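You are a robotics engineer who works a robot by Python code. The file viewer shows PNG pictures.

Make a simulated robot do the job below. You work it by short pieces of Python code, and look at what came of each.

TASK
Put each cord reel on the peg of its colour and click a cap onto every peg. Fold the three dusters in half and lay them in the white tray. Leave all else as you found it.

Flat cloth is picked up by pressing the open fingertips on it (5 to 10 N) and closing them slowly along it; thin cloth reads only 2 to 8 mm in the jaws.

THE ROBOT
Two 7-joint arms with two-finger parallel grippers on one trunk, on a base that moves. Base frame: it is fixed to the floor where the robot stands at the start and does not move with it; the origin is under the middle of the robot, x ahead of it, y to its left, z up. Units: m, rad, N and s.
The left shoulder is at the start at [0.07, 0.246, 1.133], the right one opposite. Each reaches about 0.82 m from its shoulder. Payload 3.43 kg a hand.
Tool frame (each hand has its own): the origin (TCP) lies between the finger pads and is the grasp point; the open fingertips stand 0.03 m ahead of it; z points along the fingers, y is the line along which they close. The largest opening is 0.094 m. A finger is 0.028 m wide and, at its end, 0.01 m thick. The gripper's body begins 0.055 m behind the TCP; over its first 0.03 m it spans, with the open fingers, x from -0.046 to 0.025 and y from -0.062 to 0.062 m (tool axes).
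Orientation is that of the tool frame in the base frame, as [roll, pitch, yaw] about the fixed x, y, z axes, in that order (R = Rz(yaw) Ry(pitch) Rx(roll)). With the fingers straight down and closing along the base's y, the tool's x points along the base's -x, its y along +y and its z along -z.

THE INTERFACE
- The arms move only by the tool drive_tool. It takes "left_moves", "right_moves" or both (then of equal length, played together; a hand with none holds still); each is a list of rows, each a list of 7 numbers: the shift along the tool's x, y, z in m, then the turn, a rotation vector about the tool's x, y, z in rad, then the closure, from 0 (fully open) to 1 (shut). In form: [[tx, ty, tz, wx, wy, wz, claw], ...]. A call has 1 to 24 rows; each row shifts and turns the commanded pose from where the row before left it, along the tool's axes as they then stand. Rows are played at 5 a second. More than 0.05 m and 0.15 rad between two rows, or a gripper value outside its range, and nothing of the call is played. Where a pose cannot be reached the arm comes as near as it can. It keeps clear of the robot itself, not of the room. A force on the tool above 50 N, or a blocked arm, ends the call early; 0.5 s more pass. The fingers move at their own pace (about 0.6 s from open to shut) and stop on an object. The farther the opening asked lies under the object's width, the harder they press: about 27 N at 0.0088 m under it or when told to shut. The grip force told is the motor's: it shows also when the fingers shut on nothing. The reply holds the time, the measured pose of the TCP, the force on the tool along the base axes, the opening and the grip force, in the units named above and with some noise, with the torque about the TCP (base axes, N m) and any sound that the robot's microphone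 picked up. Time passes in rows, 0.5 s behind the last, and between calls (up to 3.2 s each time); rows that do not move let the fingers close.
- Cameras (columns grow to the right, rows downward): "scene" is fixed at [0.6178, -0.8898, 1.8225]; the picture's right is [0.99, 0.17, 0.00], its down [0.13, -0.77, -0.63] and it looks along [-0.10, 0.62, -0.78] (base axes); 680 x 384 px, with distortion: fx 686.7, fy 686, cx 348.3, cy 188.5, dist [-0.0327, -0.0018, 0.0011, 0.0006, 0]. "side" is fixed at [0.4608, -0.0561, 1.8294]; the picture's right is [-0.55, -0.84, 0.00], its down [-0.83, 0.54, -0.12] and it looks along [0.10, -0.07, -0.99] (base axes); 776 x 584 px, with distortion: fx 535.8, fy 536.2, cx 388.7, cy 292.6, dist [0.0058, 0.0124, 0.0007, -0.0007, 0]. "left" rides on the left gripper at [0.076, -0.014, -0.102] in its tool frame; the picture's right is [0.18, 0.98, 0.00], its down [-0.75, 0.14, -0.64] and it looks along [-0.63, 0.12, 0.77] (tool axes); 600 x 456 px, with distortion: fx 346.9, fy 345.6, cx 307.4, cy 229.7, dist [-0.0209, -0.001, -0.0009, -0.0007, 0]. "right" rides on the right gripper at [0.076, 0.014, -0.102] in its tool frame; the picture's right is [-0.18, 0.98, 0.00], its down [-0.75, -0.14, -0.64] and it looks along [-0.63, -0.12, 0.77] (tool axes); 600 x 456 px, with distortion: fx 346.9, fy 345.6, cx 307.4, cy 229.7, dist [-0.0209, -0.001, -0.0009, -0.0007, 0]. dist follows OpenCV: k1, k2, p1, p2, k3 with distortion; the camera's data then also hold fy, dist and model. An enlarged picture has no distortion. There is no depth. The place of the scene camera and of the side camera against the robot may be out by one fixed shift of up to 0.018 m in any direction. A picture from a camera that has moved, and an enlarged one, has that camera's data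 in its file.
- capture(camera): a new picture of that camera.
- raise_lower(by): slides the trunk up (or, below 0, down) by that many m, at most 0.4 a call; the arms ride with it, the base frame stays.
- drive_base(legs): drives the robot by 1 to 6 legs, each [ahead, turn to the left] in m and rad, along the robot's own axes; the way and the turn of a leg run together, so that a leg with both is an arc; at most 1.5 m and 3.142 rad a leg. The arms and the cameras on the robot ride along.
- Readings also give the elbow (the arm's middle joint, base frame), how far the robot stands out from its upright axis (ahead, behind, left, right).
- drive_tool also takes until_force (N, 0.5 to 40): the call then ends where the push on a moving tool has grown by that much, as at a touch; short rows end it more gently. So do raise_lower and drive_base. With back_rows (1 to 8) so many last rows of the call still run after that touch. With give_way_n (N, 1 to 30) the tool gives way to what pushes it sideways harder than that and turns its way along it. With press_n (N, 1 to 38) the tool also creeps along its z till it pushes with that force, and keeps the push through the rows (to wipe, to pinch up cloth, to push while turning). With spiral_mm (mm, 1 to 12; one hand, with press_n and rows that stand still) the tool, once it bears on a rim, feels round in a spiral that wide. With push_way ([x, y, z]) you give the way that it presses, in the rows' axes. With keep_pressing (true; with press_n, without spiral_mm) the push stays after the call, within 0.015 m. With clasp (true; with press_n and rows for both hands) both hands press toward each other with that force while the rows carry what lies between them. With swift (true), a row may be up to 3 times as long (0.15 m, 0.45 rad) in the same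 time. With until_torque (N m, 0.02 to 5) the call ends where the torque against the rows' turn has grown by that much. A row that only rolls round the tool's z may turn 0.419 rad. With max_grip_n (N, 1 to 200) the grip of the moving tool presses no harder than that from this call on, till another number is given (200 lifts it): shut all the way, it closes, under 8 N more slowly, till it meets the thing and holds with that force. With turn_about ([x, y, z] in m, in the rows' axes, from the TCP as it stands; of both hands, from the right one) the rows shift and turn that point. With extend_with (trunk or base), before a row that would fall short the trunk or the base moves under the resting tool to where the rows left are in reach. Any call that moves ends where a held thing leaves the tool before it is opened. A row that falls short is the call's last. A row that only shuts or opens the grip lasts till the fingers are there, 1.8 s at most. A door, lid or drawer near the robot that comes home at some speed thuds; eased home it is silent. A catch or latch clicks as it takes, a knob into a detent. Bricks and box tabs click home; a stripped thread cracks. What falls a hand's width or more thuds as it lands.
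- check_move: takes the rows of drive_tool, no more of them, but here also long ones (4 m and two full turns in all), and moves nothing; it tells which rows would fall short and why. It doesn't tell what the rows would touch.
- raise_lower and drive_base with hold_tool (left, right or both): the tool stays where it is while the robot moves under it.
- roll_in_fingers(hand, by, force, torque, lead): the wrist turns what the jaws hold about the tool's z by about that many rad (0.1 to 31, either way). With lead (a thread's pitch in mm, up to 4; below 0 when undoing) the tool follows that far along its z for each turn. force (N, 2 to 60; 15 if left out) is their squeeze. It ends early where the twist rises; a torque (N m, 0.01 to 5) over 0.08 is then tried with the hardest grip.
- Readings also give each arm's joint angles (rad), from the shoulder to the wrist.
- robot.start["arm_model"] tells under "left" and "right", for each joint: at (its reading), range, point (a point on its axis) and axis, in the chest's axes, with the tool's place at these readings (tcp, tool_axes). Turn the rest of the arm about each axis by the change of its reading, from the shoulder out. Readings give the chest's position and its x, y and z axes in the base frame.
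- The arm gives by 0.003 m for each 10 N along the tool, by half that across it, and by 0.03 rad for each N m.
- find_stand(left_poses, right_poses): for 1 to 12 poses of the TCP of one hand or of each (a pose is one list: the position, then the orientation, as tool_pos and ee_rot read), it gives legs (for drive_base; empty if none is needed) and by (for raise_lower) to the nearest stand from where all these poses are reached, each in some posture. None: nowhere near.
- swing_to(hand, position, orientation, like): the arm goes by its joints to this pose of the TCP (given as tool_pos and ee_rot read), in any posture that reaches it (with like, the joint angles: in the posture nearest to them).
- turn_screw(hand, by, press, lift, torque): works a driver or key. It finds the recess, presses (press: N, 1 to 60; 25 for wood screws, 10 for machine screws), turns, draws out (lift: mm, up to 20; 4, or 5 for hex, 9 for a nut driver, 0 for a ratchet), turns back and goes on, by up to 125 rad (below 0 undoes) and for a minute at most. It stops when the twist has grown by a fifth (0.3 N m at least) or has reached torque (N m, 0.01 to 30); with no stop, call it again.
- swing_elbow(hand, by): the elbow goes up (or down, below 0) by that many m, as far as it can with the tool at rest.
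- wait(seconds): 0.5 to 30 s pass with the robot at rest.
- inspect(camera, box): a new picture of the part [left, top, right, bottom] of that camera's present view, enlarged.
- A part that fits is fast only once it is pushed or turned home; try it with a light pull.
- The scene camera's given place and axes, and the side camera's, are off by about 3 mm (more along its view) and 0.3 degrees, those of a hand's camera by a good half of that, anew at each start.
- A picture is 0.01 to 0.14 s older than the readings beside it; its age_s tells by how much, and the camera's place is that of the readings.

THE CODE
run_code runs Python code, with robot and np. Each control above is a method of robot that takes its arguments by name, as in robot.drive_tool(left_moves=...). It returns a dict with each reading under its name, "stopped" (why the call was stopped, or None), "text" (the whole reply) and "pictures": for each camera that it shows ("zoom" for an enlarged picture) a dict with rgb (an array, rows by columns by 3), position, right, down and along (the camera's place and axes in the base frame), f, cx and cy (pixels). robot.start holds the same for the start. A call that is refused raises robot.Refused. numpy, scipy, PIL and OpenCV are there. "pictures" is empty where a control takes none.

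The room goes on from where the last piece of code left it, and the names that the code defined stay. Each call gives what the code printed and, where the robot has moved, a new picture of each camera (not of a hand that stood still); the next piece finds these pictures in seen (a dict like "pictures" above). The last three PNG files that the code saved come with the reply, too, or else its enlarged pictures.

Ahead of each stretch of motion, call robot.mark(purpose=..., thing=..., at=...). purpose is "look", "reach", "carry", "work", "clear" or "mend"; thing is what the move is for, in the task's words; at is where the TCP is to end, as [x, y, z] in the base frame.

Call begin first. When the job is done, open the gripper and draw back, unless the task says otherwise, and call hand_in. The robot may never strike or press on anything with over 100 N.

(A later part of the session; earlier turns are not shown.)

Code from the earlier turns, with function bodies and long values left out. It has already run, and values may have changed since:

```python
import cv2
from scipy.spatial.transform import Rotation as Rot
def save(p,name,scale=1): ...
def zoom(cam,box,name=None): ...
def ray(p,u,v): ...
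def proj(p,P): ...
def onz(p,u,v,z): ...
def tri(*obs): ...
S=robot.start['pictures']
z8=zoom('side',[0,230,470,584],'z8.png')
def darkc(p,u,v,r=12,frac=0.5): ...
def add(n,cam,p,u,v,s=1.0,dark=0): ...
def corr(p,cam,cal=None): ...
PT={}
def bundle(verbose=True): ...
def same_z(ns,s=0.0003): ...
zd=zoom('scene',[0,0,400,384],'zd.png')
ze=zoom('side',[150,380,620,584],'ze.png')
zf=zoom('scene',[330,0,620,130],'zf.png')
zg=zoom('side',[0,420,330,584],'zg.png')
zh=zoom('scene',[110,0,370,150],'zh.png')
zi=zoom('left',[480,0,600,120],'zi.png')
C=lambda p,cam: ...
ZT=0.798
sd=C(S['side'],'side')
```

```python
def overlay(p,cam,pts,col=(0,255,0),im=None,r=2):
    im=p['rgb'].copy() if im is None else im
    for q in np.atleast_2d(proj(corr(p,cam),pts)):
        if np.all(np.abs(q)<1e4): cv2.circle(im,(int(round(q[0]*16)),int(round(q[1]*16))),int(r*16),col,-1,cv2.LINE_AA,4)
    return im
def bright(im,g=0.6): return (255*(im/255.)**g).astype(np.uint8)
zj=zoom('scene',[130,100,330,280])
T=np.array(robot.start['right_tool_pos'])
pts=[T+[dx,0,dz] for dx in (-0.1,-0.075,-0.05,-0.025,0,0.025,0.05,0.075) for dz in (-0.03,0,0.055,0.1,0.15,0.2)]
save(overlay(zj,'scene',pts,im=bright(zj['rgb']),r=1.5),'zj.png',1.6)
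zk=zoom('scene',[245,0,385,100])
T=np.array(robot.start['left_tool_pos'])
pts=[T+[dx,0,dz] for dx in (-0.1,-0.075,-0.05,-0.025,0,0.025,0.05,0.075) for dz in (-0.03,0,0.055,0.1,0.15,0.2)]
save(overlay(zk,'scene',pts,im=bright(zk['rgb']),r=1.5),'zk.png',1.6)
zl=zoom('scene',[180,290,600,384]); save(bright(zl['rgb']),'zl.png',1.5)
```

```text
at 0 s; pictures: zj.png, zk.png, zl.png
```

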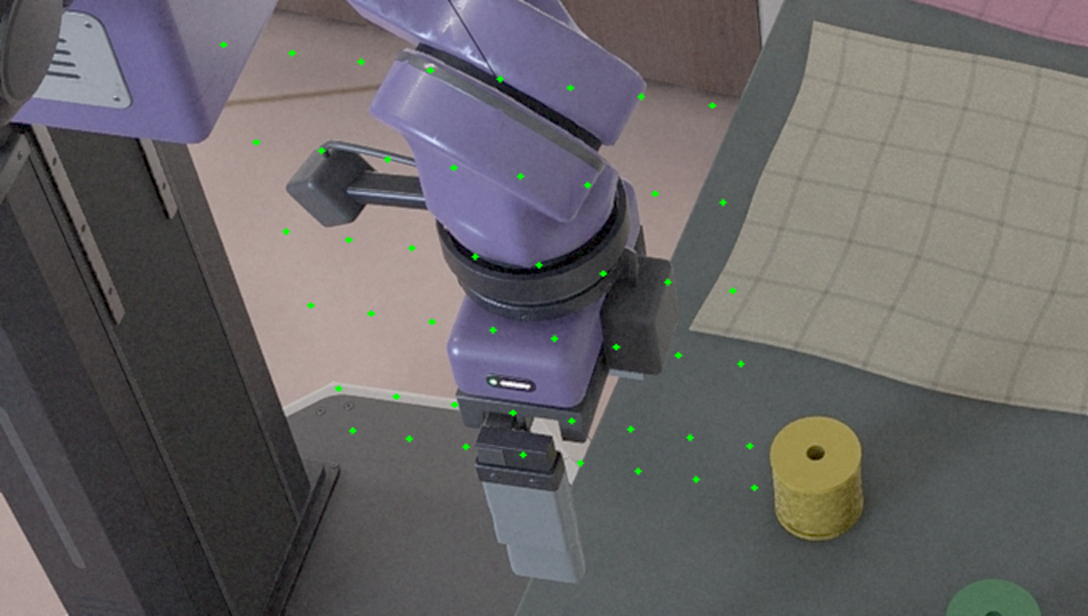

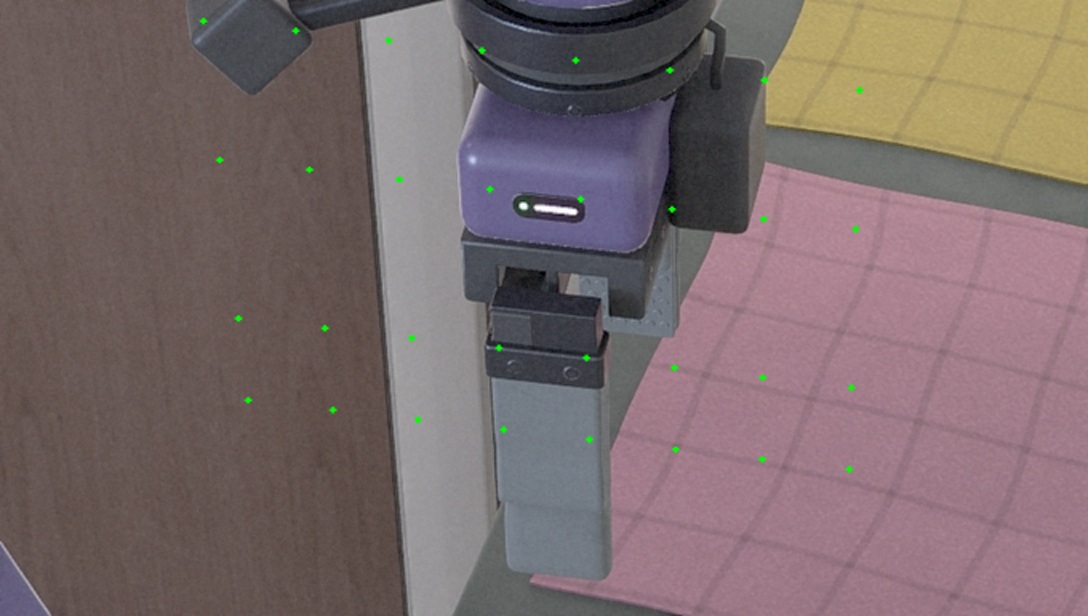

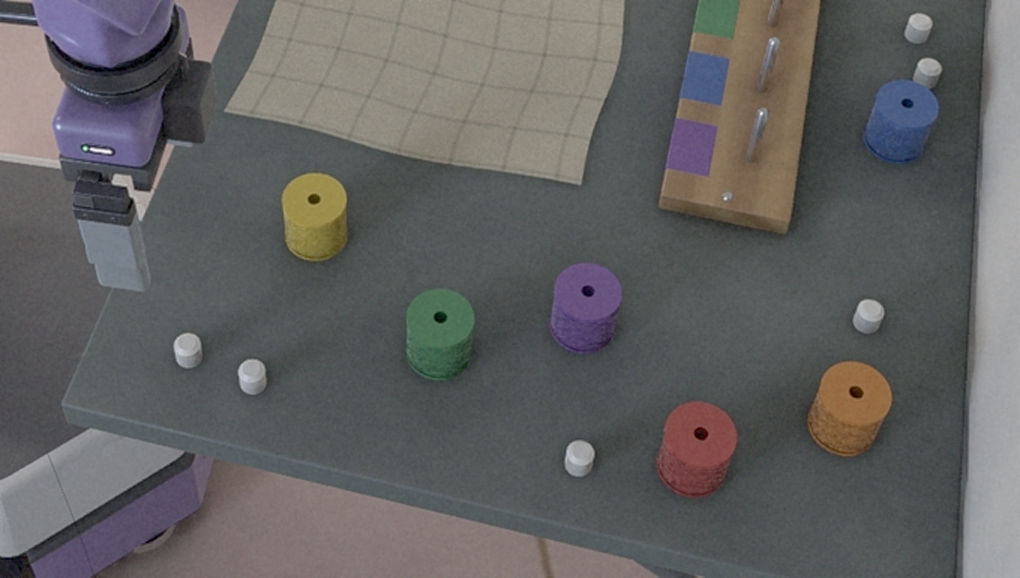

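```python
AM=robot.start['arm_model']
def fk(hand,q,full=False):
    m=AM[hand]; R=np.eye(3); t=np.zeros(3); ps=[]; ax=[]
    for i in range(7):
        a=np.array(m['axis'][i]); a=a/np.linalg.norm(a); p=np.array(m['point'][i])
        ps.append(R@p+t); ax.append(R@a)
        Ri=Rot.from_rotvec(a*(q[i]-m['at'][i])).as_matrix()
        t=t+R@(p-Ri@p); R=R@Ri
    P=R@np.array(m['tcp'])+t; Rt=R@np.array(m['tool_axes']).T
    return (P,Rt,np.array(ps),np.array(ax)) if full else (P,Rt)
TH=np.radians(-5.0)
def Rz(a): return Rot.from_euler('z',a).as_matrix()
def Ry(a): return Rot.from_euler('y',a).as_matrix()
def Rx(a): return Rot.from_euler('x',a).as_matrix()
RDOWN=np.diag([-1.,1,-1])
def W(u,v,z): return Rz(TH)@np.array([u,v,z],float)
def UV(P): return Rz(-TH)@np.array(P,float)
def ori(tilt=0,yaw=0):  # yaw about the fingers' axis first, then fingers lean forward (towards the wall) by tilt, in the table's frame
    return Rz(TH)@Ry(-np.radians(tilt))@Rz(np.radians(yaw))@RDOWN
def pose(r,h): return np.array(r[h+'_tool_pos'],float),Rot.from_euler('xyz',r[h+'_ee_rot']).as_matrix()
def rows_from(start,poses,grips):
    P,R=start; out=[]
    for (P2,R2),g in zip(poses,grips):
        out.append([float(x) for x in R.T@(P2-P)]+[float(x) for x in Rot.from_matrix(R.T@R2).as_rotvec()]+[float(np.clip(g,0,1))]); P,R=P2,R2
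    return out
print(ori(15)[:,2], {n:UV(PT[n]) for n in PT})
LAST=robot.start
def virt(stand,P,R,dz=0):
    u,v,h=stand; B=W(u,v,0); Rb=Rz(TH+np.radians(h))
    return Rb.T@(P-B)-[0,0,dz],Rb.T@R
def test(stand,right=None,left=None,dz=0):
    kw={}
    for h,L in (('right',right),('left',left)):
        if L: kw[h+'_moves']=rows_from(pose(LAST,h),[virt(stand,P,R,dz) for P,R in L],[0.5]*len(L))
    return robot.check_move(**kw)
r=test((0.22,0.2,0),right=[(PT['yellow'],ori(15)),(PT['orange'],ori(15)),(PT['blue'],ori(15)),(PT['peg5']+[0,0,.08],ori(15))])
print(r)
```

```text
[ 0.2578 -0.0226 -0.9659] {'b_fl': array([0.6325, 0.1743, 0.7992]), 'b_fr': array([ 0.6359, -0.0766,  0.7992]), 'b_nl': array([0.3509, 0.1735, 0.7994]), 'b_nr': array([ 0.3548, -0.0748,  0.8002]), 'blue': array([0.8624, 0.0269, 0.8427]), 'capA': array([ 0.3994, -0.29  ,  0.8148]), 'capB': array([ 0.4485, -0.2989,  0.8148]), 'capC': array([ 0.6771, -0.3027,  0.8148]), 'capD': array([ 0.8545, -0.1434,  0.8148]), 'capE': array([0.8814, 0.0939, 0.8148]), 'capF': array([0.8718, 0.1399, 0.8148]), 'green': array([ 0.5666, -0.2427,  0.8427]), 'orange': array([ 0.846 , -0.2296,  0.8427]), 'p_fr': array([0.6298, 0.197 , 0.7998]), 'peg0': array([0.7561, 0.3175, 0.872 ]), 'peg1': array([0.7566, 0.2475, 0.872 ]), 'peg2': array([0.7567, 0.1771, 0.872 ]), 'peg3': array([0.7563, 0.1069, 0.872 ]), 'peg4': array([0.7563, 0.0368, 0.872 ]), 'peg5': array([ 0.7562, -0.0338,  0.872 ]), 'purple': array([ 0.6601, -0.1971,  0.8427]), 'red': array([ 0.7511, -0.2853,  0.8427]), 'y_fr': array([0.6365, 0.4835, 0.7998]), 'yellow': array([ 0.4554, -0.1698,  0.8427])}
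{'stopped': None, 'text': 'right hand would fall short: row 1, 2 (row 1: joint 1, 4 at its end (1 is at the shoulder); short by 0.144 m and 0.157 rad; another posture of the arm reaches the last pose; with extend_with the robot looks for a place from which the rows are in reach)', 'right hand would fall short': 'row 1, 2 (row 1: joint 1, 4 at its end (1 is at the shoulder); short by 0.144 m and 0.157 rad; another posture of the arm reaches the last pose; with extend_with the robot looks for a place from which the rows are in reach)', 'pictures': {}}
at 0 s; pictures: scene, side
```

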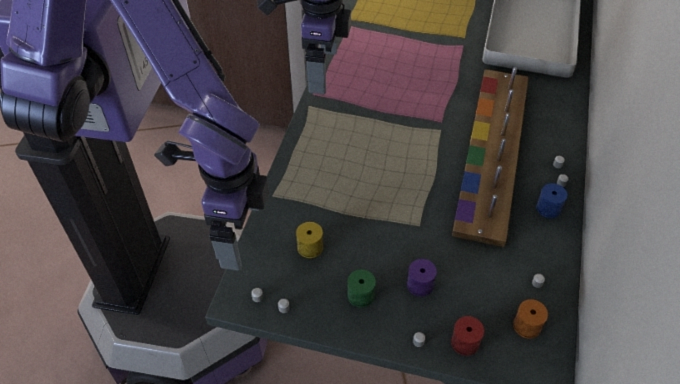

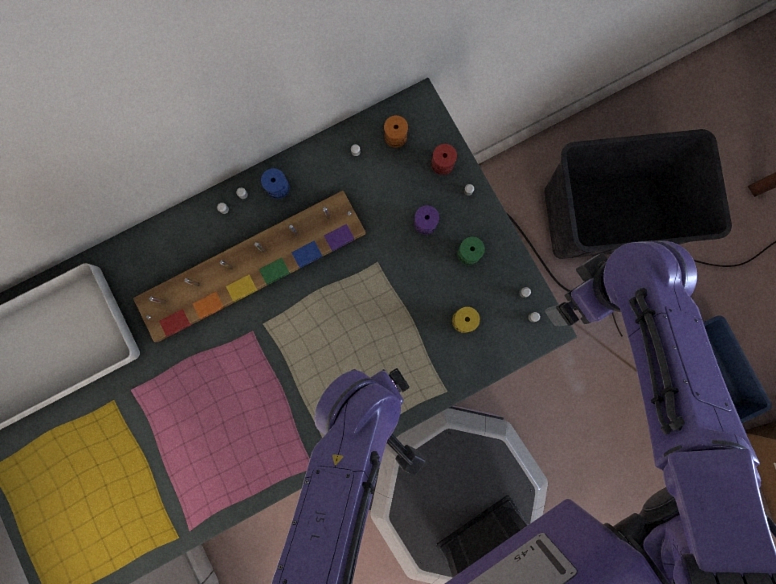

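```python
RANGE=np.array(AM['right']['range'])
def jac(hand,q):
    P,R,ps,ax=fk(hand,q,True)
    return P,R,ps,np.vstack([np.cross(ax,P-ps).T,ax.T])
def swivel(hand,ps):
    s,e,w=ps[1],ps[3],ps[5]; n=(w-s)/np.linalg.norm(w-s)
    up=np.array([0,0,1.])-n*n[2]; up/=np.linalg.norm(up); out=np.cross(up,n)*(1 if hand=='left' else -1)
    d=e-s; return np.arctan2(d@out,d@up)
def ik(hand,P,R,q0,sw=None,it=60,clip=False):
    q=np.array(q0,float)
    for k in range(it):
        p,r,ps,J=jac(hand,q)
        e=np.r_[P-p,Rot.from_matrix(R@r.T).as_rotvec()]
        if sw is not None:
            s0=swivel(hand,ps); g=np.zeros(7)
            for i in range(4):
                dq=q.copy(); dq[i]+=1e-5; g[i]=(swivel(hand,fk(hand,dq,True)[2])-s0)/1e-5
            J=np.vstack([J,g*0.3]); e=np.r_[e,0.3*((sw-s0+np.pi)%(2*np.pi)-np.pi)]
        if np.linalg.norm(e)<1e-4: break
        dq=J.T@np.linalg.solve(J@J.T+1e-4*np.eye(len(e)),e); m=np.abs(dq).max()
        q+=dq*min(1,0.3/m)
        q[3]=max(q[3],0.05)
        if clip: q=np.clip(q,RANGE[:,0],RANGE[:,1])
    return q,np.linalg.norm(e),ps
def margin(q): return np.min(np.minimum(q-RANGE[:,0],RANGE[:,1]-q))
CH=np.array([0,0,1.1326])
q0={h:np.array(AM[h]['at']) for h in AM}
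for h in AM: print(h,np.degrees(swivel(h,fk(h,q0[h],True)[2])))
def scan(hand,stand,P,R,dz=0,sws=(-15,0,15,30,45,60,75,90,110),q=None,v=True):
    P,R=virt(stand,P,R,dz); q=q0[hand] if q is None else q; o=[]
    for s in sws:
        q,e,ps=ik(hand,P-CH,R,q,np.radians(s)); o.append((s,q,e,ps))
        if v: print('  ',s,np.round(q,2),'err %.3f margin %.2f'%(e,margin(q)),'elbow',np.round(ps[3]+CH+[0,0,dz],2))
    return o
st=(0.22,0.2,0)
for n in ['capA','yellow','orange','capF','peg0']:
    print(n); scan('right',st,PT[n]+[0,0,0.01],ori(15))
```

```text
left 15.725165636615339
right -22.30206507356052
capA
   -15 [ 2.66  0.56 -1.15  2.42  1.83 -0.56 -2.74] err 0.000 margin 0.10 elbow [ 0.19 -0.42  1.33]
   0 [ 2.95  0.65 -1.26  2.42  1.68 -0.29 -2.86] err 0.000 margin 0.01 elbow [ 0.12 -0.44  1.34]
   15 [ 3.27  0.71 -1.41  2.41  1.29 -0.03 -2.72] err 0.000 margin -0.31 elbow [ 0.05 -0.46  1.33]
   30 [ 3.61  0.73 -1.58  2.41  1.5   0.23 -3.19] err 0.000 margin -0.65 elbow [-0.02 -0.46  1.31]
   45 [ 3.95  0.7  -1.75  2.41  1.34  0.5  -3.3 ] err 0.000 margin -0.98 elbow [-0.08 -0.46  1.27]
   60 [ 4.27  0.64 -1.89  2.41  1.19  0.76 -3.44] err 0.000 margin -1.30 elbow [-0.13 -0.44  1.22]
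   75 [ 4.56  0.55 -2.    2.41  1.04  1.03 -3.58] err 0.000 margin -1.59 elbow [-0.16 -0.42  1.16]
   90 [ 4.82  0.43 -2.06  2.41  0.87  1.29 -3.75] err 0.000 margin -1.85 elbow [-0.18 -0.39  1.09]
   110 [ 5.13  0.26 -2.1   2.41  0.6   1.65 -4.01] err 0.000 margin -2.16 elbow [-0.17 -0.35  1.01]
yellow
   -15 [ 2.6   0.16 -0.7   2.71  2.36 -0.57 -2.75] err 0.000 margin -0.20 elbow [ 0.23 -0.31  1.36]
   0 [ 2.78  0.36 -0.75  2.71  2.59 -0.37 -3.23] err 0.000 margin -0.22 elbow [ 0.18 -0.37  1.37]
   15 [ 2.99  0.54 -0.84  2.72  3.26 -0.28 -4.09] err 0.000 margin -1.09 elbow [ 0.13 -0.41  1.36]
   30 [ 3.25  0.7  -1.    2.72  3.94 -0.39 -4.85] err 0.000 margin -1.84 elbow [ 0.06 -0.45  1.34]
   45 [ 3.57  0.82 -1.23  2.71  4.24 -0.6  -5.18] err 0.000 margin -2.18 elbow [ 0.01 -0.48  1.3 ]
   60 [ 3.96  0.87 -1.52  2.71  4.38 -0.83 -5.35] err 0.000 margin -2.35 elbow [-0.05 -0.49  1.25]
   75 [ 4.36  0.84 -1.83  2.71  4.46 -1.07 -5.45] err 0.000 margin -2.44 elbow [-0.09 -0.48  1.19]
   90 [ 4.7   0.74 -2.08  2.71  4.5  -1.32 -5.51] err 0.000 margin -2.51 elbow [-0.13 -0.46  1.12]
   110 [ 5.06  0.54 -2.3   2.72  4.54 -1.64 -5.58] err 0.000 margin -2.58 elbow [-0.15 -0.41  1.03]
orange
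   -15 [ 2.03  0.15 -0.36  1.21  0.76 -0.75 -0.5 ] err 0.000 margin 0.56 elbow [ 0.34 -0.3   1.23]
   0 [ 2.07  0.31 -0.16  1.21  0.34 -0.69 -0.29] err 0.000 margin 0.71 elbow [ 0.32 -0.34  1.24]
   15 [ 2.08  0.47  0.04  1.21 -0.09 -0.7  -0.04] err 0.000 margin 0.87 elbow [ 0.31 -0.38  1.23]
   30 [ 2.05  0.62  0.26  1.21 -0.46 -0.77  0.19] err 0.000 margin 0.91 elbow [ 0.3  -0.41  1.22]
   45 [ 1.97  0.77  0.52  1.21 -0.76 -0.89  0.37] err 0.000 margin 0.99 elbow [ 0.28 -0.44  1.19]
   60 [ 1.83  0.89  0.84  1.21 -0.99 -1.04  0.49] err 0.000 margin 1.14 elbow [ 0.27 -0.46  1.16]
   75 [ 1.6   0.97  1.24  1.21 -1.18 -1.21  0.57] err 0.000 margin 1.18 elbow [ 0.26 -0.47  1.13]
   90 [ 1.31  0.99  1.68  1.21 -1.34 -1.38  0.63] err 0.000 margin 0.88 elbow [ 0.25 -0.47  1.09]
   110 [ 0.97  0.91  2.24  1.21 -1.53 -1.6   0.66] err 0.000 margin 0.33 elbow [ 0.24 -0.46  1.04]
capF
   -15 [ 1.9  -0.45 -0.12  0.99  0.44 -0.77  0.45] err 0.000 margin -0.05 elbow [ 0.33 -0.12  1.19]
   0 [ 1.9  -0.32  0.11  0.99  0.06 -0.76  0.63] err 0.000 margin 0.08 elbow [ 0.34 -0.15  1.19]
   15 [ 1.87 -0.19  0.33  0.99 -0.31 -0.8   0.82] err 0.000 margin 0.21 elbow [ 0.35 -0.18  1.19]
   30 [ 1.82 -0.07  0.55  0.99 -0.62 -0.89  0.98] err 0.000 margin 0.33 elbow [ 0.36 -0.21  1.18]
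   45 [ 1.74  0.04  0.77  0.99 -0.88 -1.    1.1 ] err 0.000 margin 0.44 elbow [ 0.36 -0.24  1.16]
   60 [ 1.63  0.12  1.    0.99 -1.1  -1.14  1.19] err 0.000 margin 0.52 elbow [ 0.36 -0.26  1.13]
   75 [ 1.51  0.18  1.25  0.99 -1.29 -1.28  1.24] err 0.000 margin 0.58 elbow [ 0.36 -0.27  1.11]
   90 [ 1.38  0.2   1.5   0.99 -1.46 -1.42  1.27] err 0.000 margin 0.60 elbow [ 0.35 -0.28  1.08]
   110 [ 1.2   0.19  1.83  0.99 -1.69 -1.6   1.27] err 0.000 margin 0.59 elbow [ 0.34 -0.27  1.04]
peg0
   -15 [ 2.25 -0.76  0.22  1.14  0.34 -0.85  0.92] err 0.000 margin -0.36 elbow [ 0.25 -0.04  1.24]
   0 [ 2.19 -0.62  0.39  1.14 -0.03 -0.86  1.12] err 0.000 margin -0.22 elbow [ 0.27 -0.07  1.24]
   15 [ 2.11 -0.48  0.56  1.14 -0.36 -0.93  1.31] err 0.000 margin -0.08 elbow [ 0.3  -0.1   1.24]
   30 [ 2.01 -0.36  0.74  1.14 -0.64 -1.03  1.47] err 0.000 margin 0.04 elbow [ 0.32 -0.12  1.23]
   45 [ 1.89 -0.26  0.92  1.14 -0.87 -1.17  1.59] err 0.000 margin 0.14 elbow [ 0.34 -0.15  1.2 ]
   60 [ 1.76 -0.18  1.1   1.14 -1.06 -1.33  1.68] err 0.000 margin 0.22 elbow [ 0.35 -0.17  1.17]
   75 [ 1.62 -0.12  1.29  1.14 -1.23 -1.5   1.75] err 0.000 margin 0.28 elbow [ 0.35 -0.18  1.14]
   90 [ 1.47 -0.1   1.49  1.14 -1.38 -1.66  1.79] err 0.000 margin 0.30 elbow [ 0.35 -0.19  1.1 ]
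   110 [ 1.27 -0.11  1.76  1.14 -1.58 -1.87  1.81] err 0.000 margin 0.29 elbow [ 0.34 -0.19  1.05]
at 0 s; pictures: none, as the robot has not moved
```

```python
import time
_A={h:(np.array([np.array(a)/np.linalg.norm(a) for a in AM[h]['axis']]),np.array(AM[h]['point']),np.array(AM[h]['at']),np.array(AM[h]['tcp']),np.array(AM[h]['tool_axes']).T) for h in AM}
def skew(a): return np.array([[0,-a[2],a[1]],[a[2],0,-a[0]],[-a[1],a[0],0.]])
def bfk(h,Q):
    A,Pn,at,tcp,Rt=_A[h]; N=len(Q); R=np.tile(np.eye(3),(N,1,1)); t=np.zeros((N,3)); ps=[]; ax=[]
    for i in range(7):
        ps.append(R@Pn[i]+t); ax.append(R@A[i]); K=skew(A[i]); d=(Q[:,i]-at[i])[:,None,None]
        Ri=np.eye(3)+np.sin(d)*K+(1-np.cos(d))*(K@K)
        t=t+np.einsum('nij,nj->ni',R,Pn[i]-Ri@Pn[i]); R=R@Ri
    return R@tcp+t,R@Rt,np.stack(ps,1),np.stack(ax,1)
def bik(h,P,R,Q,it=60,m=0.0):
    Q=Q.copy(); lo=RANGE[:,0]+m; hi=RANGE[:,1]-m
    for k in range(it):
        p,r,ps,ax=bfk(h,Q)
        e=np.concatenate([P-p,0.3*Rot.from_matrix(R@r.transpose(0,2,1)).as_rotvec()],1)
        J=np.concatenate([np.cross(ax,p[:,None]-ps),0.3*ax],2).transpose(0,2,1)
        dq=np.einsum('nji,nj->ni',J,np.linalg.solve(J@J.transpose(0,2,1)+2e-4*np.eye(6),e[...,None])[...,0])
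        dq*=np.minimum(1,0.35/(np.abs(dq).max(1)+1e-9))[:,None]
        Q=np.clip(Q+dq,lo,hi)
    return Q,np.linalg.norm(e,axis=1),ps
rng=np.random.default_rng(0)
SEED={'right':np.array([[2.0,0.5,0.2,1.5,-0.3,-0.8,0.1],[1.4,0.9,1.5,1.5,-1.3,-1.3,0.6],[2.4,0.3,-0.6,2.0,1.0,-0.7,-0.8],[0.6,0.9,2.0,1.8,-1.4,-1.6,0.6],[1.5,0.3,1.3,1.7,-1.3,-1.6,1.3],[2.4,0.8,0.3,2.0,-0.6,-0.8,0.3]])}
def best(h,stand,poses,dz):
    S0=SEED[h]; n=len(S0)
    V=[virt(stand,P,R,dz) for P,R in poses]
    P=np.repeat(np.array([v[0]-CH for v in V]),n,0); R=np.repeat(np.array([v[1] for v in V]),n,0)
    Q,e,ps=bik(h,P,R,np.tile(S0,(len(V),1)),40)
    mg=np.minimum(Q-RANGE[:,0],RANGE[:,1]-Q).min(1); mg[e>1e-3]=-1
    mg=mg.reshape(-1,n); k=mg.argmax(1)
    return mg.max(1),Q.reshape(-1,n,7)[np.arange(len(V)),k],ps.reshape(-1,n,7,3)[np.arange(len(V)),k]
up=lambda n,z:np.r_[PT[n][:2],z]
KP=[('capA',up('capA',.83),0),('capB',up('capB',.83),0),('yel',up('yellow',.85),0),('yelup',up('yellow',.93),0),('green',up('green',.85),0),('orange',up('orange',.85),15),('capE',up('capE',.83),15),('capF',up('capF',.83),15),('peg0',up('peg0',.87),15),('peg0up',up('peg0',.95),15),('peg2',up('peg2',.87),0)]
print([k[0] for k in KP])
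t=time.time()
for dz in (0,0.1):
  for st in [(0.18,0.2,0),(0.2,0.2,0),(0.22,0.2,0),(0.2,0.26,0),(0.22,0.3,0),(0.24,0.33,0),(0.2,0.33,0),(0.16,0.15,15),(0.16,0.25,15),(0.24,0.3,-10)]:
    m,Q,ps=best('right',st,[(p,ori(tl)) for _,p,tl in KP],dz); print(dz,st,np.round(m,2))
print(time.time()-t)
```

```text
['capA', 'capB', 'yel', 'yelup', 'green', 'orange', 'capE', 'capF', 'peg0', 'peg0up', 'peg2']
0 (0.18, 0.2, 0) [ 0.2   0.32  0.02 -1.    0.49  0.89  0.52  0.41  0.21  0.23  0.59]
0 (0.2, 0.2, 0) [ 0.16  0.28 -1.   -1.    0.43  1.04  0.62  0.53  0.25  0.27  0.64]
0 (0.22, 0.2, 0) [ 0.13  0.24 -1.   -1.    0.37  1.15  0.7   0.6   0.29  0.31  0.69]
0 (0.2, 0.26, 0) [0.35 0.47 0.09 0.03 0.57 0.86 0.78 0.7  0.48 0.49 0.82]
0 (0.22, 0.3, 0) [0.36 0.48 0.15 0.09 0.63 0.86 0.94 0.87 0.64 0.65 0.96]
0 (0.24, 0.33, 0) [0.35 0.47 0.19 0.14 0.67 0.87 1.07 1.   0.76 0.78 0.83]
0 (0.2, 0.33, 0) [0.44 0.55 0.27 0.22 0.78 0.43 0.93 0.87 0.7  0.72 1.01]
0 (0.16, 0.15, 15) [ 0.06  0.17 -1.   -1.    0.31  1.23  0.9   0.79  0.46  0.48  0.87]
0 (0.16, 0.25, 15) [0.19 0.33 0.08 0.02 0.53 0.96 1.11 1.08 0.82 0.84 0.99]
0 (0.24, 0.3, -10) [0.47 0.58 0.17 0.12 0.67 0.68 0.66 0.6  0.4  0.42 0.72]
0.1 (0.18, 0.2, 0) [ 0.38  0.5   0.2   0.04  0.64  0.62 -1.   -1.    0.1   0.19  0.52]
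0.1 (0.2, 0.2, 0) [ 0.35  0.46  0.15 -1.    0.58  0.82  0.44  0.32  0.17  0.24  0.58]
0.1 (0.22, 0.2, 0) [ 0.33  0.42  0.11 -1.    0.52  0.98  0.57  0.47  0.23  0.28  0.62]
0.1 (0.2, 0.26, 0) [0.53 0.64 0.26 0.11 0.72 0.57 0.63 0.56 0.41 0.47 0.75]
0.1 (0.22, 0.3, 0) [0.57 0.72 0.31 0.17 0.77 0.56 0.82 0.76 0.58 0.63 0.91]
0.1 (0.24, 0.33, 0) [0.58 0.72 0.36 0.22 0.81 0.59 0.96 0.9  0.71 0.75 0.96]
0.1 (0.2, 0.33, 0) [ 0.68  0.83  0.43  0.3   0.93 -1.    0.7   0.74  0.65  0.7   0.94]
0.1 (0.16, 0.15, 15) [ 0.26  0.36  0.07 -1.    0.47  1.04  0.67  0.6   0.37  0.45  0.8 ]
0.1 (0.16, 0.25, 15) [0.48 0.54 0.25 0.11 0.7  0.72 0.87 0.89 0.75 0.81 1.1 ]
0.1 (0.24, 0.3, -10) [ 0.64  0.75  0.34  0.2   0.82 -1.    0.52  0.46  0.35  0.4   0.66]
0.960341215133667
at 0 s; pictures: none, as the robot has not moved
```

```python
qL=q0['left']; 
# mirror map between arms
Q,e,ps=bik('left',np.array([[0.3725,0.3456,-0.0923]]),RDOWN[None],np.array([[2.96,-0.326,-0.469,2.22,0.763,-1.117,-0.414]]),5); print(Q,e)
SEED['left']=SEED['right'].copy()
def eul(R): return [float(x) for x in Rot.from_matrix(R).as_euler('xyz')]
def pl(P,R): return [float(x) for x in P]+eul(R)
DR=[(W(.493,-.04,.83),ori(0,90)),(W(.492,.24,.83),ori(0,90)),(W(.496,.52,.83),ori(0,90)),(W(.52,.52,.98),ori(0,90)),(W(.84,.47,.98),ori(20,90)),(W(.72,.47,.84),ori(20,90))]
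DL=[(W(.493,.14,.83),ori(0,-90)),(W(.492,.42,.83),ori(0,-90)),(W(.496,.69,.83),ori(0,-90)),(W(.52,.69,.98),ori(0,-90)),(W(.84,.65,.98),ori(20,-90)),(W(.72,.65,.84),ori(20,-90))]
for dz in (0,0.06,0.12):
  for st in [(0.2,0.3,0),(0.22,0.3,0),(0.22,0.33,0),(0.2,0.33,0),(0.14,0.33,0),(0.2,0.3,10),(0.18,0.3,20)]:
    m,Q,ps=best('right',st,DR,dz); m2,Q2,ps2=best('left',st,DL,dz); print(dz,st,np.round(m,2),np.round(m2,2))
for st,dz in [((0.22,0.3,0),0.06),((0.2,0.33,0),0.06)]:
    for i in range(6):
        r=robot.find_stand(right_poses=[pl(*virt(st,*DR[i],dz))],left_poses=[pl(*virt(st,*DL[i],dz))])
        print(st,i,r['text'])
```

```text
[[ 2.9601 -0.3259 -0.4701  2.2201  0.7634 -1.1182 -0.4123]] [0.]
0 (0.2, 0.3, 0) [ 0.05  0.21  0.03  0.04 -1.    0.12] [0.25 0.09 0.14 0.14 0.97 0.62]
0 (0.22, 0.3, 0) [-1.    0.16  0.03  0.03 -1.    0.15] [0.24 0.04 0.08 0.07 0.99 0.54]
0 (0.22, 0.33, 0) [ 0.04  0.09  0.14  0.14 -1.    0.26] [0.14 0.09 0.03 0.02 0.98 0.52]
0 (0.2, 0.33, 0) [ 0.09  0.15  0.14  0.15 -1.    0.24] [0.14 0.15 0.09 0.09 0.97 0.59]
0 (0.14, 0.33, 0) [ 0.28  0.33  0.13  0.14 -1.    0.12] [0.13 0.33 0.27 0.29 0.97 0.85]
0 (0.2, 0.3, 10) [-1.    0.07  0.23  0.26  0.19  0.4 ] [0.07 0.24 0.25 0.27 0.9  0.8 ]
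0 (0.18, 0.3, 20) [-1.   -1.    0.45  0.49  0.55  0.66] [-1.    0.46  0.47  0.5   0.42  1.  ]
0.06 (0.2, 0.3, 0) [ 0.16  0.31  0.03  0.04 -1.    0.07] [0.26 0.2  0.24 0.13 1.02 0.71]
0.06 (0.22, 0.3, 0) [ 0.11  0.26  0.04  0.03 -1.    0.12] [0.26 0.15 0.19 0.07 1.01 0.63]
0.06 (0.22, 0.33, 0) [ 0.15  0.2   0.15  0.14 -1.    0.24] [0.15 0.2  0.14 0.02 0.98 0.61]
0.06 (0.2, 0.33, 0) [ 0.2   0.25  0.15  0.15 -1.    0.21] [0.15 0.25 0.19 0.08 1.02 0.68]
0.06 (0.14, 0.33, 0) [ 0.37  0.42  0.12  0.14 -1.    0.03] [0.12 0.42 0.37 0.29 0.97 0.94]
0.06 (0.2, 0.3, 10) [0.07 0.18 0.23 0.25 0.19 0.36] [0.08 0.34 0.35 0.26 0.95 0.89]
0.06 (0.18, 0.3, 20) [0.07 0.09 0.44 0.49 0.55 0.62] [-1.    0.55  0.56  0.49  0.41  0.95]
0.12 (0.2, 0.3, 0) [ 0.3   0.44  0.01  0.03 -1.   -1.  ] [0.25 0.34 0.38 0.17 1.08 0.84]
0.12 (0.22, 0.3, 0) [ 0.26  0.4   0.02  0.03 -1.    0.05] [0.25 0.29 0.33 0.11 1.05 0.76]
0.12 (0.22, 0.33, 0) [ 0.29  0.34  0.14  0.13 -1.    0.19] [0.14 0.34 0.29 0.06 1.02 0.73]
0.12 (0.2, 0.33, 0) [ 0.34  0.39  0.14  0.14 -1.    0.14] [0.14 0.39 0.33 0.12 1.08 0.81]
0.12 (0.14, 0.33, 0) [ 0.51  0.55  0.09  0.13 -1.   -1.  ] [0.09 0.55 0.5  0.32 0.96 1.07]
0.12 (0.2, 0.3, 10) [0.23 0.32 0.21 0.24 0.14 0.31] [0.07 0.47 0.48 0.3  0.98 1.01]
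0.12 (0.18, 0.3, 20) [0.22 0.24 0.42 0.48 0.52 0.57] [-1.    0.67  0.68  0.53 -1.    0.88]
(0.22, 0.3, 0) 0 legs: []
by: 0.0
(0.22, 0.3, 0) 1 legs: []
by: 0.0
(0.22, 0.3, 0) 2 legs: [[0.0, -1.571], [-0.075, 0.0], [0.0, 1.571]]
by: 0.0
(0.22, 0.3, 0) 3 legs: [[0.0, -1.571], [-0.075, 0.0], [0.0, 1.571]]
by: -0.1
(0.22, 0.3, 0) 4 legs: [[0.0, 1.107], [0.1677, 0.0], [0.0, -0.845]]
by: 0.0
(0.22, 0.3, 0) 5 legs: [[0.15, 0.0]]
by: 0.0
(0.2, 0.33, 0) 0 legs: []
by: -0.1
(0.2, 0.33, 0) 1 legs: []
by: 0.0
(0.2, 0.33, 0) 2 legs: []
by: -0.1
(0.2, 0.33, 0) 3 legs: [[0.0, -1.571], [-0.075, 0.0], [0.0, 1.571]]
by: 0.1
(0.2, 0.33, 0) 4 legs: [[0.0, 0.785], [0.1061, 0.0], [0.0, -0.524]]
by: 0.0
(0.2, 0.33, 0) 5 legs: [[0.15, 0.0]]
by: 0.0
at 0 s; pictures: scene, side
```

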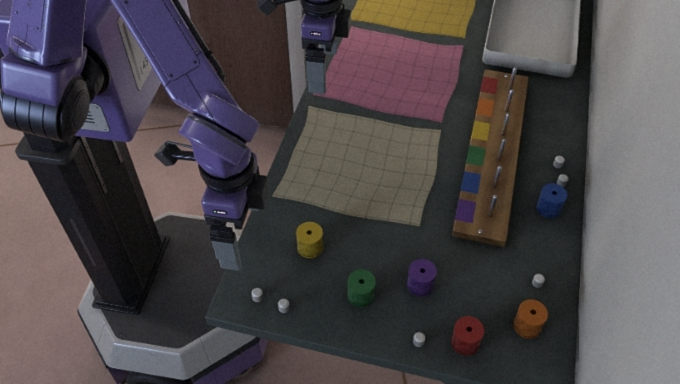

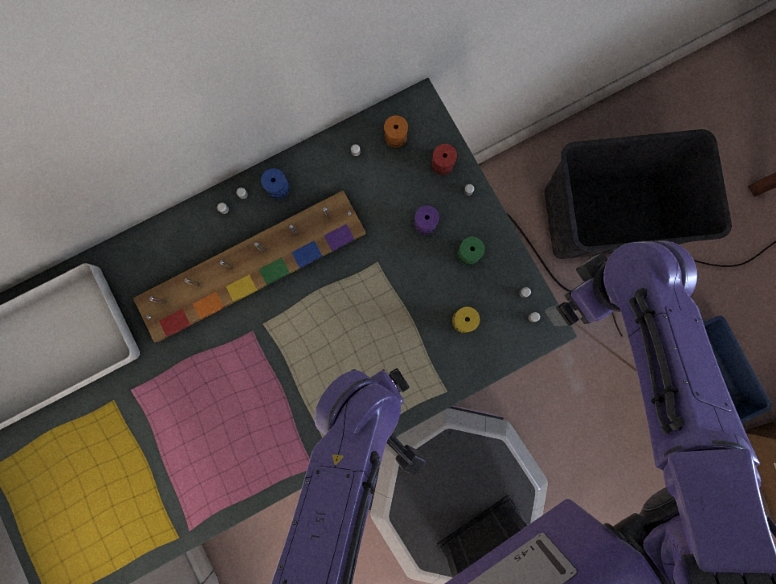

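```python
for st,dz in [((0.21,0.31,0),0.0),((0.21,0.31,0),0.05),((0.22,0.32,0),0.05)]:
    print(st,dz,np.round(best('right',st,[(p,ori(tl)) for _,p,tl in KP],dz)[0],2))
    o=ori(15); o0=ori(0)
    seqs={'blue,orange':[(up('blue',.92),o),(up('blue',.85),o),(up('peg4',.93),o),(up('orange',.93),o),(up('orange',.85),o),(up('peg1',.95),o),(up('peg1',.86),o)],
      'red':[(up('peg1',.93),o),(up('red',.93),o),(up('red',.85),o),(up('peg0',.95),o),(up('peg0',.86),o)],
      'green':[(up('peg0',.93),o),(up('green',.93),o),(up('green',.85),o),(up('peg3',.95),o)],
      'yellow15':[(up('peg3',.93),o),(up('yellow',.90),o),(up('yellow',.85),o),(up('peg2',.95),o)],
      'yellow0':[(up('peg3',.93),o),(up('yellow',.90),o0),(up('yellow',.85),o0),(up('peg2',.95),o0)],
      'capA15':[(up('peg3',.93),o),(up('capA',.90),o),(up('capA',.83),o),(up('peg5',.95),o)],
      'capA0':[(up('peg3',.93),o),(up('capA',.90),o0),(up('capA',.83),o0),(up('peg5',.95),o0)]}
    for k,s in seqs.items():
        try: print('  ',k,test(st,right=s,dz=dz)['text'])
        except robot.Refused as e: print(k,'refused',e)
```

```text
(0.21, 0.31, 0) 0.0 [0.4  0.51 0.19 0.14 0.69 0.72 0.93 0.86 0.66 0.67 0.98]
   blue,orange right hand would fall short: row 6 (row 6: the arm would meet the robot's body; short by 0.144 m and 0.0 rad; another posture of the arm reaches the last pose; with extend_with the robot looks for a place from which the rows are in reach)
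   red right hand would fall short: row 4, 5 (row 4: the arm would meet the robot's body; short by 0.068 m and 0.0 rad; the last pose is in reach with the trunk moved by -0.4 m; with extend_with the robot looks for a place from which the rows are in reach)
   green right hand would fall short: row 1, 2 (row 1: the arm would meet the robot's body; short by 0.393 m and 0.244 rad; another posture of the arm reaches the last pose; with extend_with the robot looks for a place from which the rows are in reach)
   yellow15 every row is in reach
   yellow0 every row is in reach
   capA15 every row is in reach
   capA0 every row is in reach
(0.21, 0.31, 0) 0.05 [0.49 0.62 0.26 0.17 0.75 0.58 0.87 0.81 0.63 0.67 0.95]
   blue,orange right hand would fall short: row 6 (row 6: the arm would meet the robot's body; short by 0.122 m and 0.0 rad; another posture of the arm reaches the last pose; with extend_with the robot looks for a place from which the rows are in reach)
   red right hand would fall short: row 1, 4, 5 (row 1: the arm would meet the robot's body; short by 0.057 m and 0.035 rad; the last pose is in reach with the trunk moved by 0.1 m; with extend_with the robot looks for a place from which the rows are in reach)
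   green right hand would fall short: row 1, 2 (row 1: the arm would meet the robot's body; short by 0.124 m and 0.07 rad; another posture of the arm reaches the last pose; with extend_with the robot looks for a place from which the rows are in reach)
   yellow15 right hand would fall short: row 2 (row 2: joint 1 at its end (1 is at the shoulder); short by 0.046 m and 0.0 rad; another posture of the arm reaches the last pose; with extend_with the robot looks for a place from which the rows are in reach)
   yellow0 every row is in reach
   capA15 every row is in reach
   capA0 every row is in reach
(0.22, 0.32, 0) 0.05 [0.47 0.61 0.27 0.17 0.75 0.63 0.93 0.87 0.68 0.71 0.99]
   blue,orange right hand would fall short: row 6 (row 6: the arm would meet the robot's body; short by 0.121 m and 0.0 rad; another posture of the arm reaches the last pose; with extend_with the robot looks for a place from which the rows are in reach)
   red right hand would fall short: row 1, 4, 5 (row 1: the arm would meet the robot's body; short by 0.056 m and 0.035 rad; the last pose is in reach with the trunk moved by 0.1 m; with extend_with the robot looks for a place from which the rows are in reach)
   green right hand would fall short: row 1, 2 (row 1: the arm would meet the robot's body; short by 0.112 m and 0.07 rad; another posture of the arm reaches the last pose; with extend_with the robot looks for a place from which the rows are in reach)
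   yellow15 right hand would fall short: row 2 (row 2: joint 1 at its end (1 is at the shoulder); short by 0.063 m and 0.0 rad; another posture of the arm reaches the last pose; with extend_with the robot looks for a place from which the rows are in reach)
   yellow0 every row is in reach
   capA15 every row is in reach
   capA0 every row is in reach
at 0 s; pictures: scene, side
```

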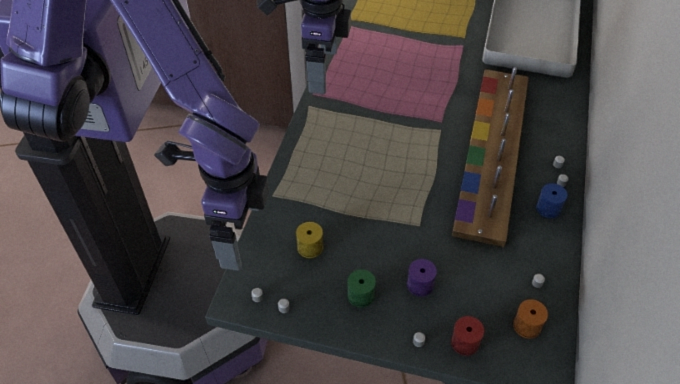

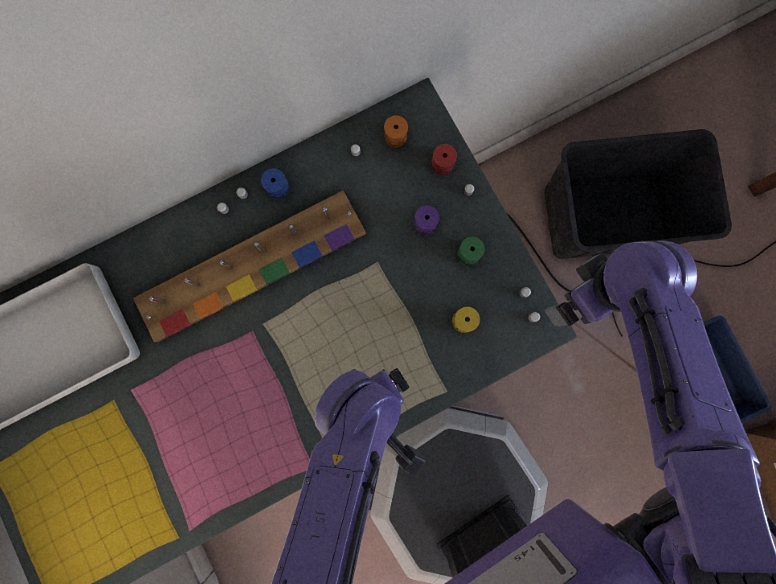

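```python
def brief(r):
    ks=['stopped','time']+[h+k for h in ('right','left') for k in ('_tool_pos','_ee_rot','_ft_force','_ft_torque','_grip_width','_grip_force','_joint angles','_elbow')]+['robot x, y, heading','chest position']
    print(r['text'])
B=W(0.21,0.31,0); a=np.arctan2(B[1],B[0]); L=np.hypot(*B[:2]); print(B,a,L)
robot.mark(purpose='reach',thing='blue cord reel',at=[0.578,-0.087,1.04])
LAST=robot.drive_base(legs=[[0.0,float(a)],[float(L),0.0],[0.0,float(TH-a)]])
brief(LAST)
```

```text
[0.2362 0.2905 0.    ] 0.8881199887164475 0.37443290453698114
time: 7.4
left_tool_pos: [0.6596, 0.2713, 1.0468]
left_ee_rot: [3.142, 0.0, 3.053]
left_ft_force: [-0.3, 0.7, 0.4]
left_ft_torque: [-0.08, -0.05, 0.0]
left_grip_width: 0.094
left_grip_force: 0.1
left_joint angles: [2.71, -0.009, 0.696, 1.792, 0.021, -1.206, 1.148]
left_elbow: [0.467, 0.502, 1.386]
right_tool_pos: [0.5768, -0.0805, 1.0405]
right_ee_rot: [-3.14, 0.0, 3.053]
right_ft_force: [-0.1, -0.1, -0.9]
right_ft_torque: [0.01, -0.02, 0.0]
right_grip_width: 0.094
right_grip_force: 0.1
right_joint angles: [2.962, -0.325, -0.471, 2.22, 0.761, -1.117, -0.412]
right_elbow: [0.367, 0.118, 1.402]
trunk travel left (down, up): [-0.713, 0.127]
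robot x, y, heading: [0.2341, 0.2981, -0.086]
stands out: [0.48, 0.27, 0.31, 0.41]
chest position: [0.2364, 0.2972, 1.1326]
chest axes: [[0.9961, -0.0886, -0.0002], [0.0886, 0.9961, -0.0002], [0.0002, 0.0002, 1.0]]
at 7 s; pictures: scene, right, left, side
```

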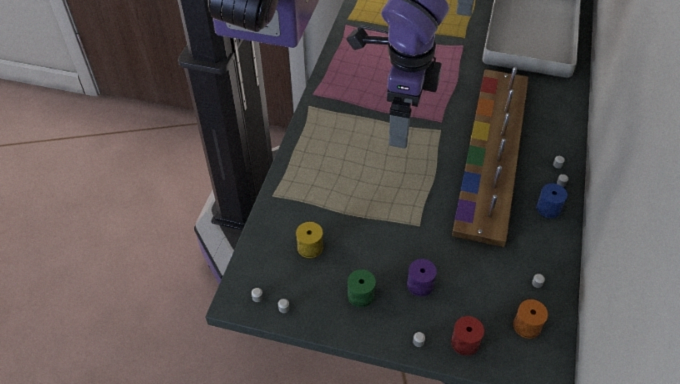

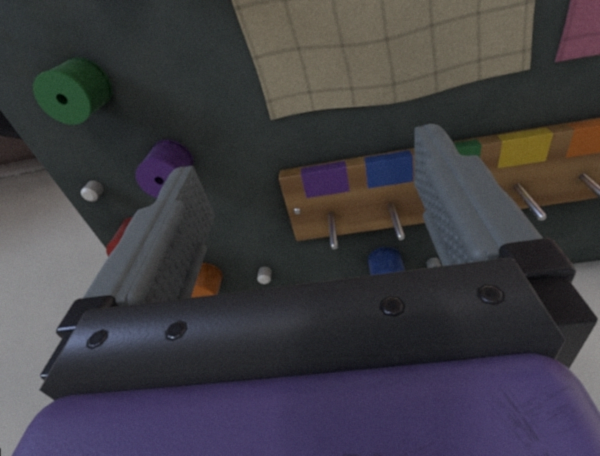

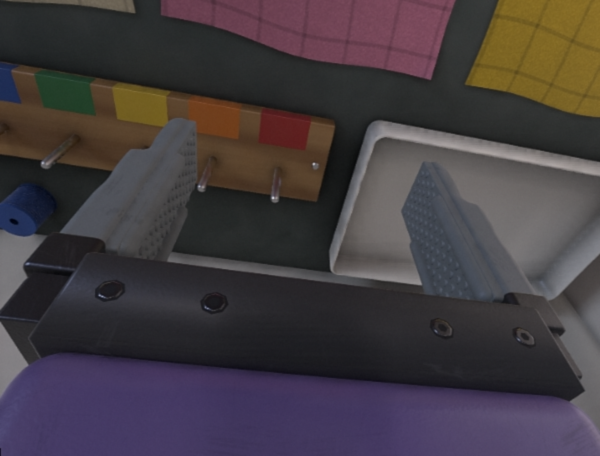

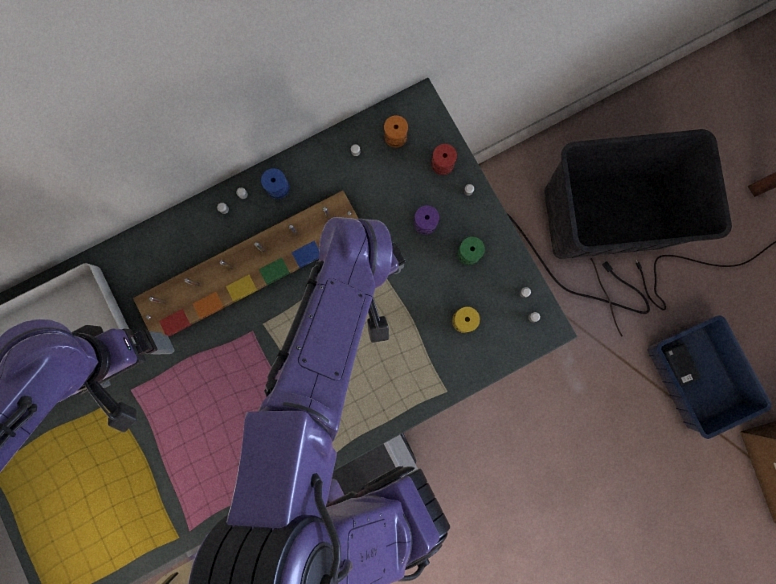

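```python
def mark_im(p,cam,names,g=0.7,sc=1.5):
    im=bright(p['rgb'],g); im=cv2.resize(im,None,fx=sc,fy=sc,interpolation=cv2.INTER_CUBIC)
    for n in names:
        q=(proj(corr(p,cam),PT[n])+0.5)*sc-0.5
        if 0<=q[0]<im.shape[1] and 0<=q[1]<im.shape[0]:
            print(n,np.round(proj(corr(p,cam),PT[n]),1))
            cv2.circle(im,(int(q[0]*16),int(q[1]*16)),20,(0,255,0),-1,cv2.LINE_AA,4)
    return im
r1=zoom('right',[245,150,445,302]); save(mark_im(r1,'right',list(PT),sc=1),'r1.png')
r2=zoom('right',[20,40,300,252]); save(mark_im(r2,'right',list(PT),sc=1),'r2.png')
l1=zoom('left',[170,90,350,226]); save(mark_im(l1,'left',list(PT),sc=1),'l1.png')
```

```text
blue [431.9 397.5]
capD [ 59.3 386.4]
capE [568.  360.5]
peg4 [464.2 260.5]
peg5 [265.3 287.8]
b_fr [539.1 174.4]
capC [155.  332.8]
green [ 96.3 129.3]
purple [303.6 302.9]
peg0 [350.3 366.8]
peg1 [107.9 331.8]
at 7 s; pictures: r1.png, r2.png, l1.png
```

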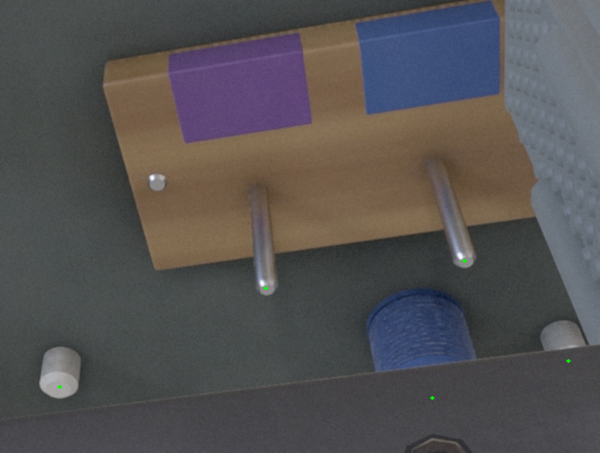

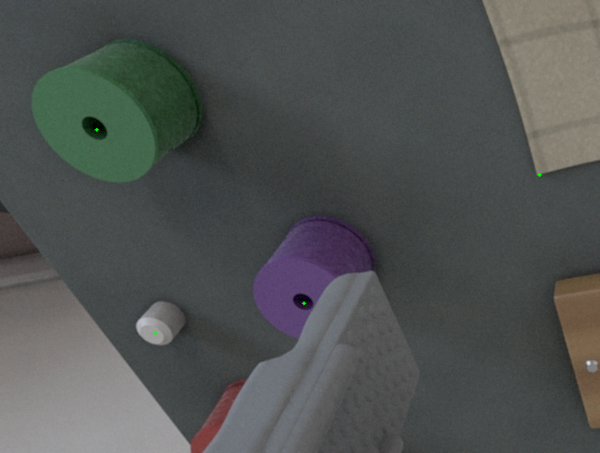

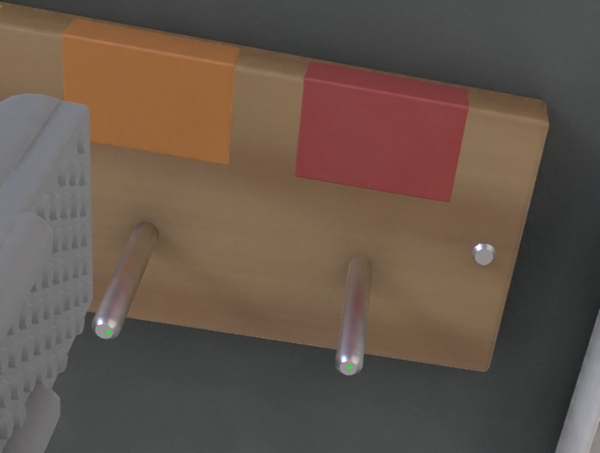

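```python
SZ={'left':(600,456),'right':(600,456),'scene':(680,384),'side':(776,584)}
def cur(cam): return robot.capture(camera=cam)['pictures'][cam]
def zat(cam,P,base=None,k=6):
    base=base or cur(cam); u,v=proj(corr(base,cam),P); w,h=SZ[cam]; bw,bh=w/k,h/k
    if not(0<u<w and 0<v<h): return None
    l=int(np.clip(u-bw/2,0,w-bw)); t=int(np.clip(v-bh/2,0,h-bh))
    return zoom(cam,[l,t,int(l+bw),int(t+bh)])
def patches(items,name,half=40,sc=3,cols=4,g=0.7):
    # items: (label, cam, pic, point); the cross is the predicted place, grid ticks 5 px of the enlarged picture
    tiles=[]
    for lab,cam,p,P in items:
        c=proj(corr(p,cam),P) if len(P)==3 else np.array(P)
        M=np.array([[sc,0,half*sc-sc*c[0]],[0,sc,half*sc-sc*c[1]]],float)
        t=cv2.warpAffine(bright(p['rgb'],g),M,(2*half*sc,2*half*sc),flags=cv2.INTER_CUBIC); m=half*sc
        for d in range(-half,half+1,5):
            cv2.circle(t,(m+d*sc,m),1,(0,255,0) if d else (255,0,0),-1); cv2.circle(t,(m,m+d*sc),1,(0,255,0) if d else (255,0,0),-1)
        cv2.putText(t,lab,(3,14),0,0.45,(255,255,0),1); tiles.append(t)
    while len(tiles)%cols: tiles.append(np.zeros_like(tiles[0]))
    save(np.vstack([np.hstack(tiles[i:i+cols]) for i in range(0,len(tiles),cols)]),name)
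def shots(lst):
    base={}; out=[]
    for cam,n in lst:
        if cam not in base: base[cam]=cur(cam)
        p=zat(cam,PT[n],base[cam])
        if p is not None: out.append((n+' '+cam,cam,p,PT[n].copy()))
    return out
IT=shots([('right','peg5'),('right','peg4'),('right','peg2'),('right','green'),('right','purple'),('right','capC'),('right','capD'),('right','b_fr'),('right','b_fl'),('left','peg0'),('left','peg1'),('left','peg3'),('left','blue'),('left','p_fr'),('left','y_fr'),('left','b_fl')])
patches(IT,'m1.png')
IT2=shots([('side','peg%d'%i) for i in range(6)]+[('scene','peg%d'%i) for i in range(6)])
patches(IT2,'m2.png',half=20,sc=5,cols=6)
print([i[2]['position'] for i in IT[:4]],[i[2]['along'] for i in IT[:4]])
```

```text
[array([ 0.5026, -0.0583,  1.1425]), array([ 0.5026, -0.0583,  1.1425]), array([ 0.5026, -0.0583,  1.1425]), array([ 0.5026, -0.0583,  1.1425])] [array([ 0.6193, -0.1755, -0.7653]), array([ 0.6193, -0.1755, -0.7653]), array([ 0.6193, -0.1755, -0.7653]), array([ 0.6193, -0.1755, -0.7653])]
at 7 s; pictures: m1.png, m2.png
```

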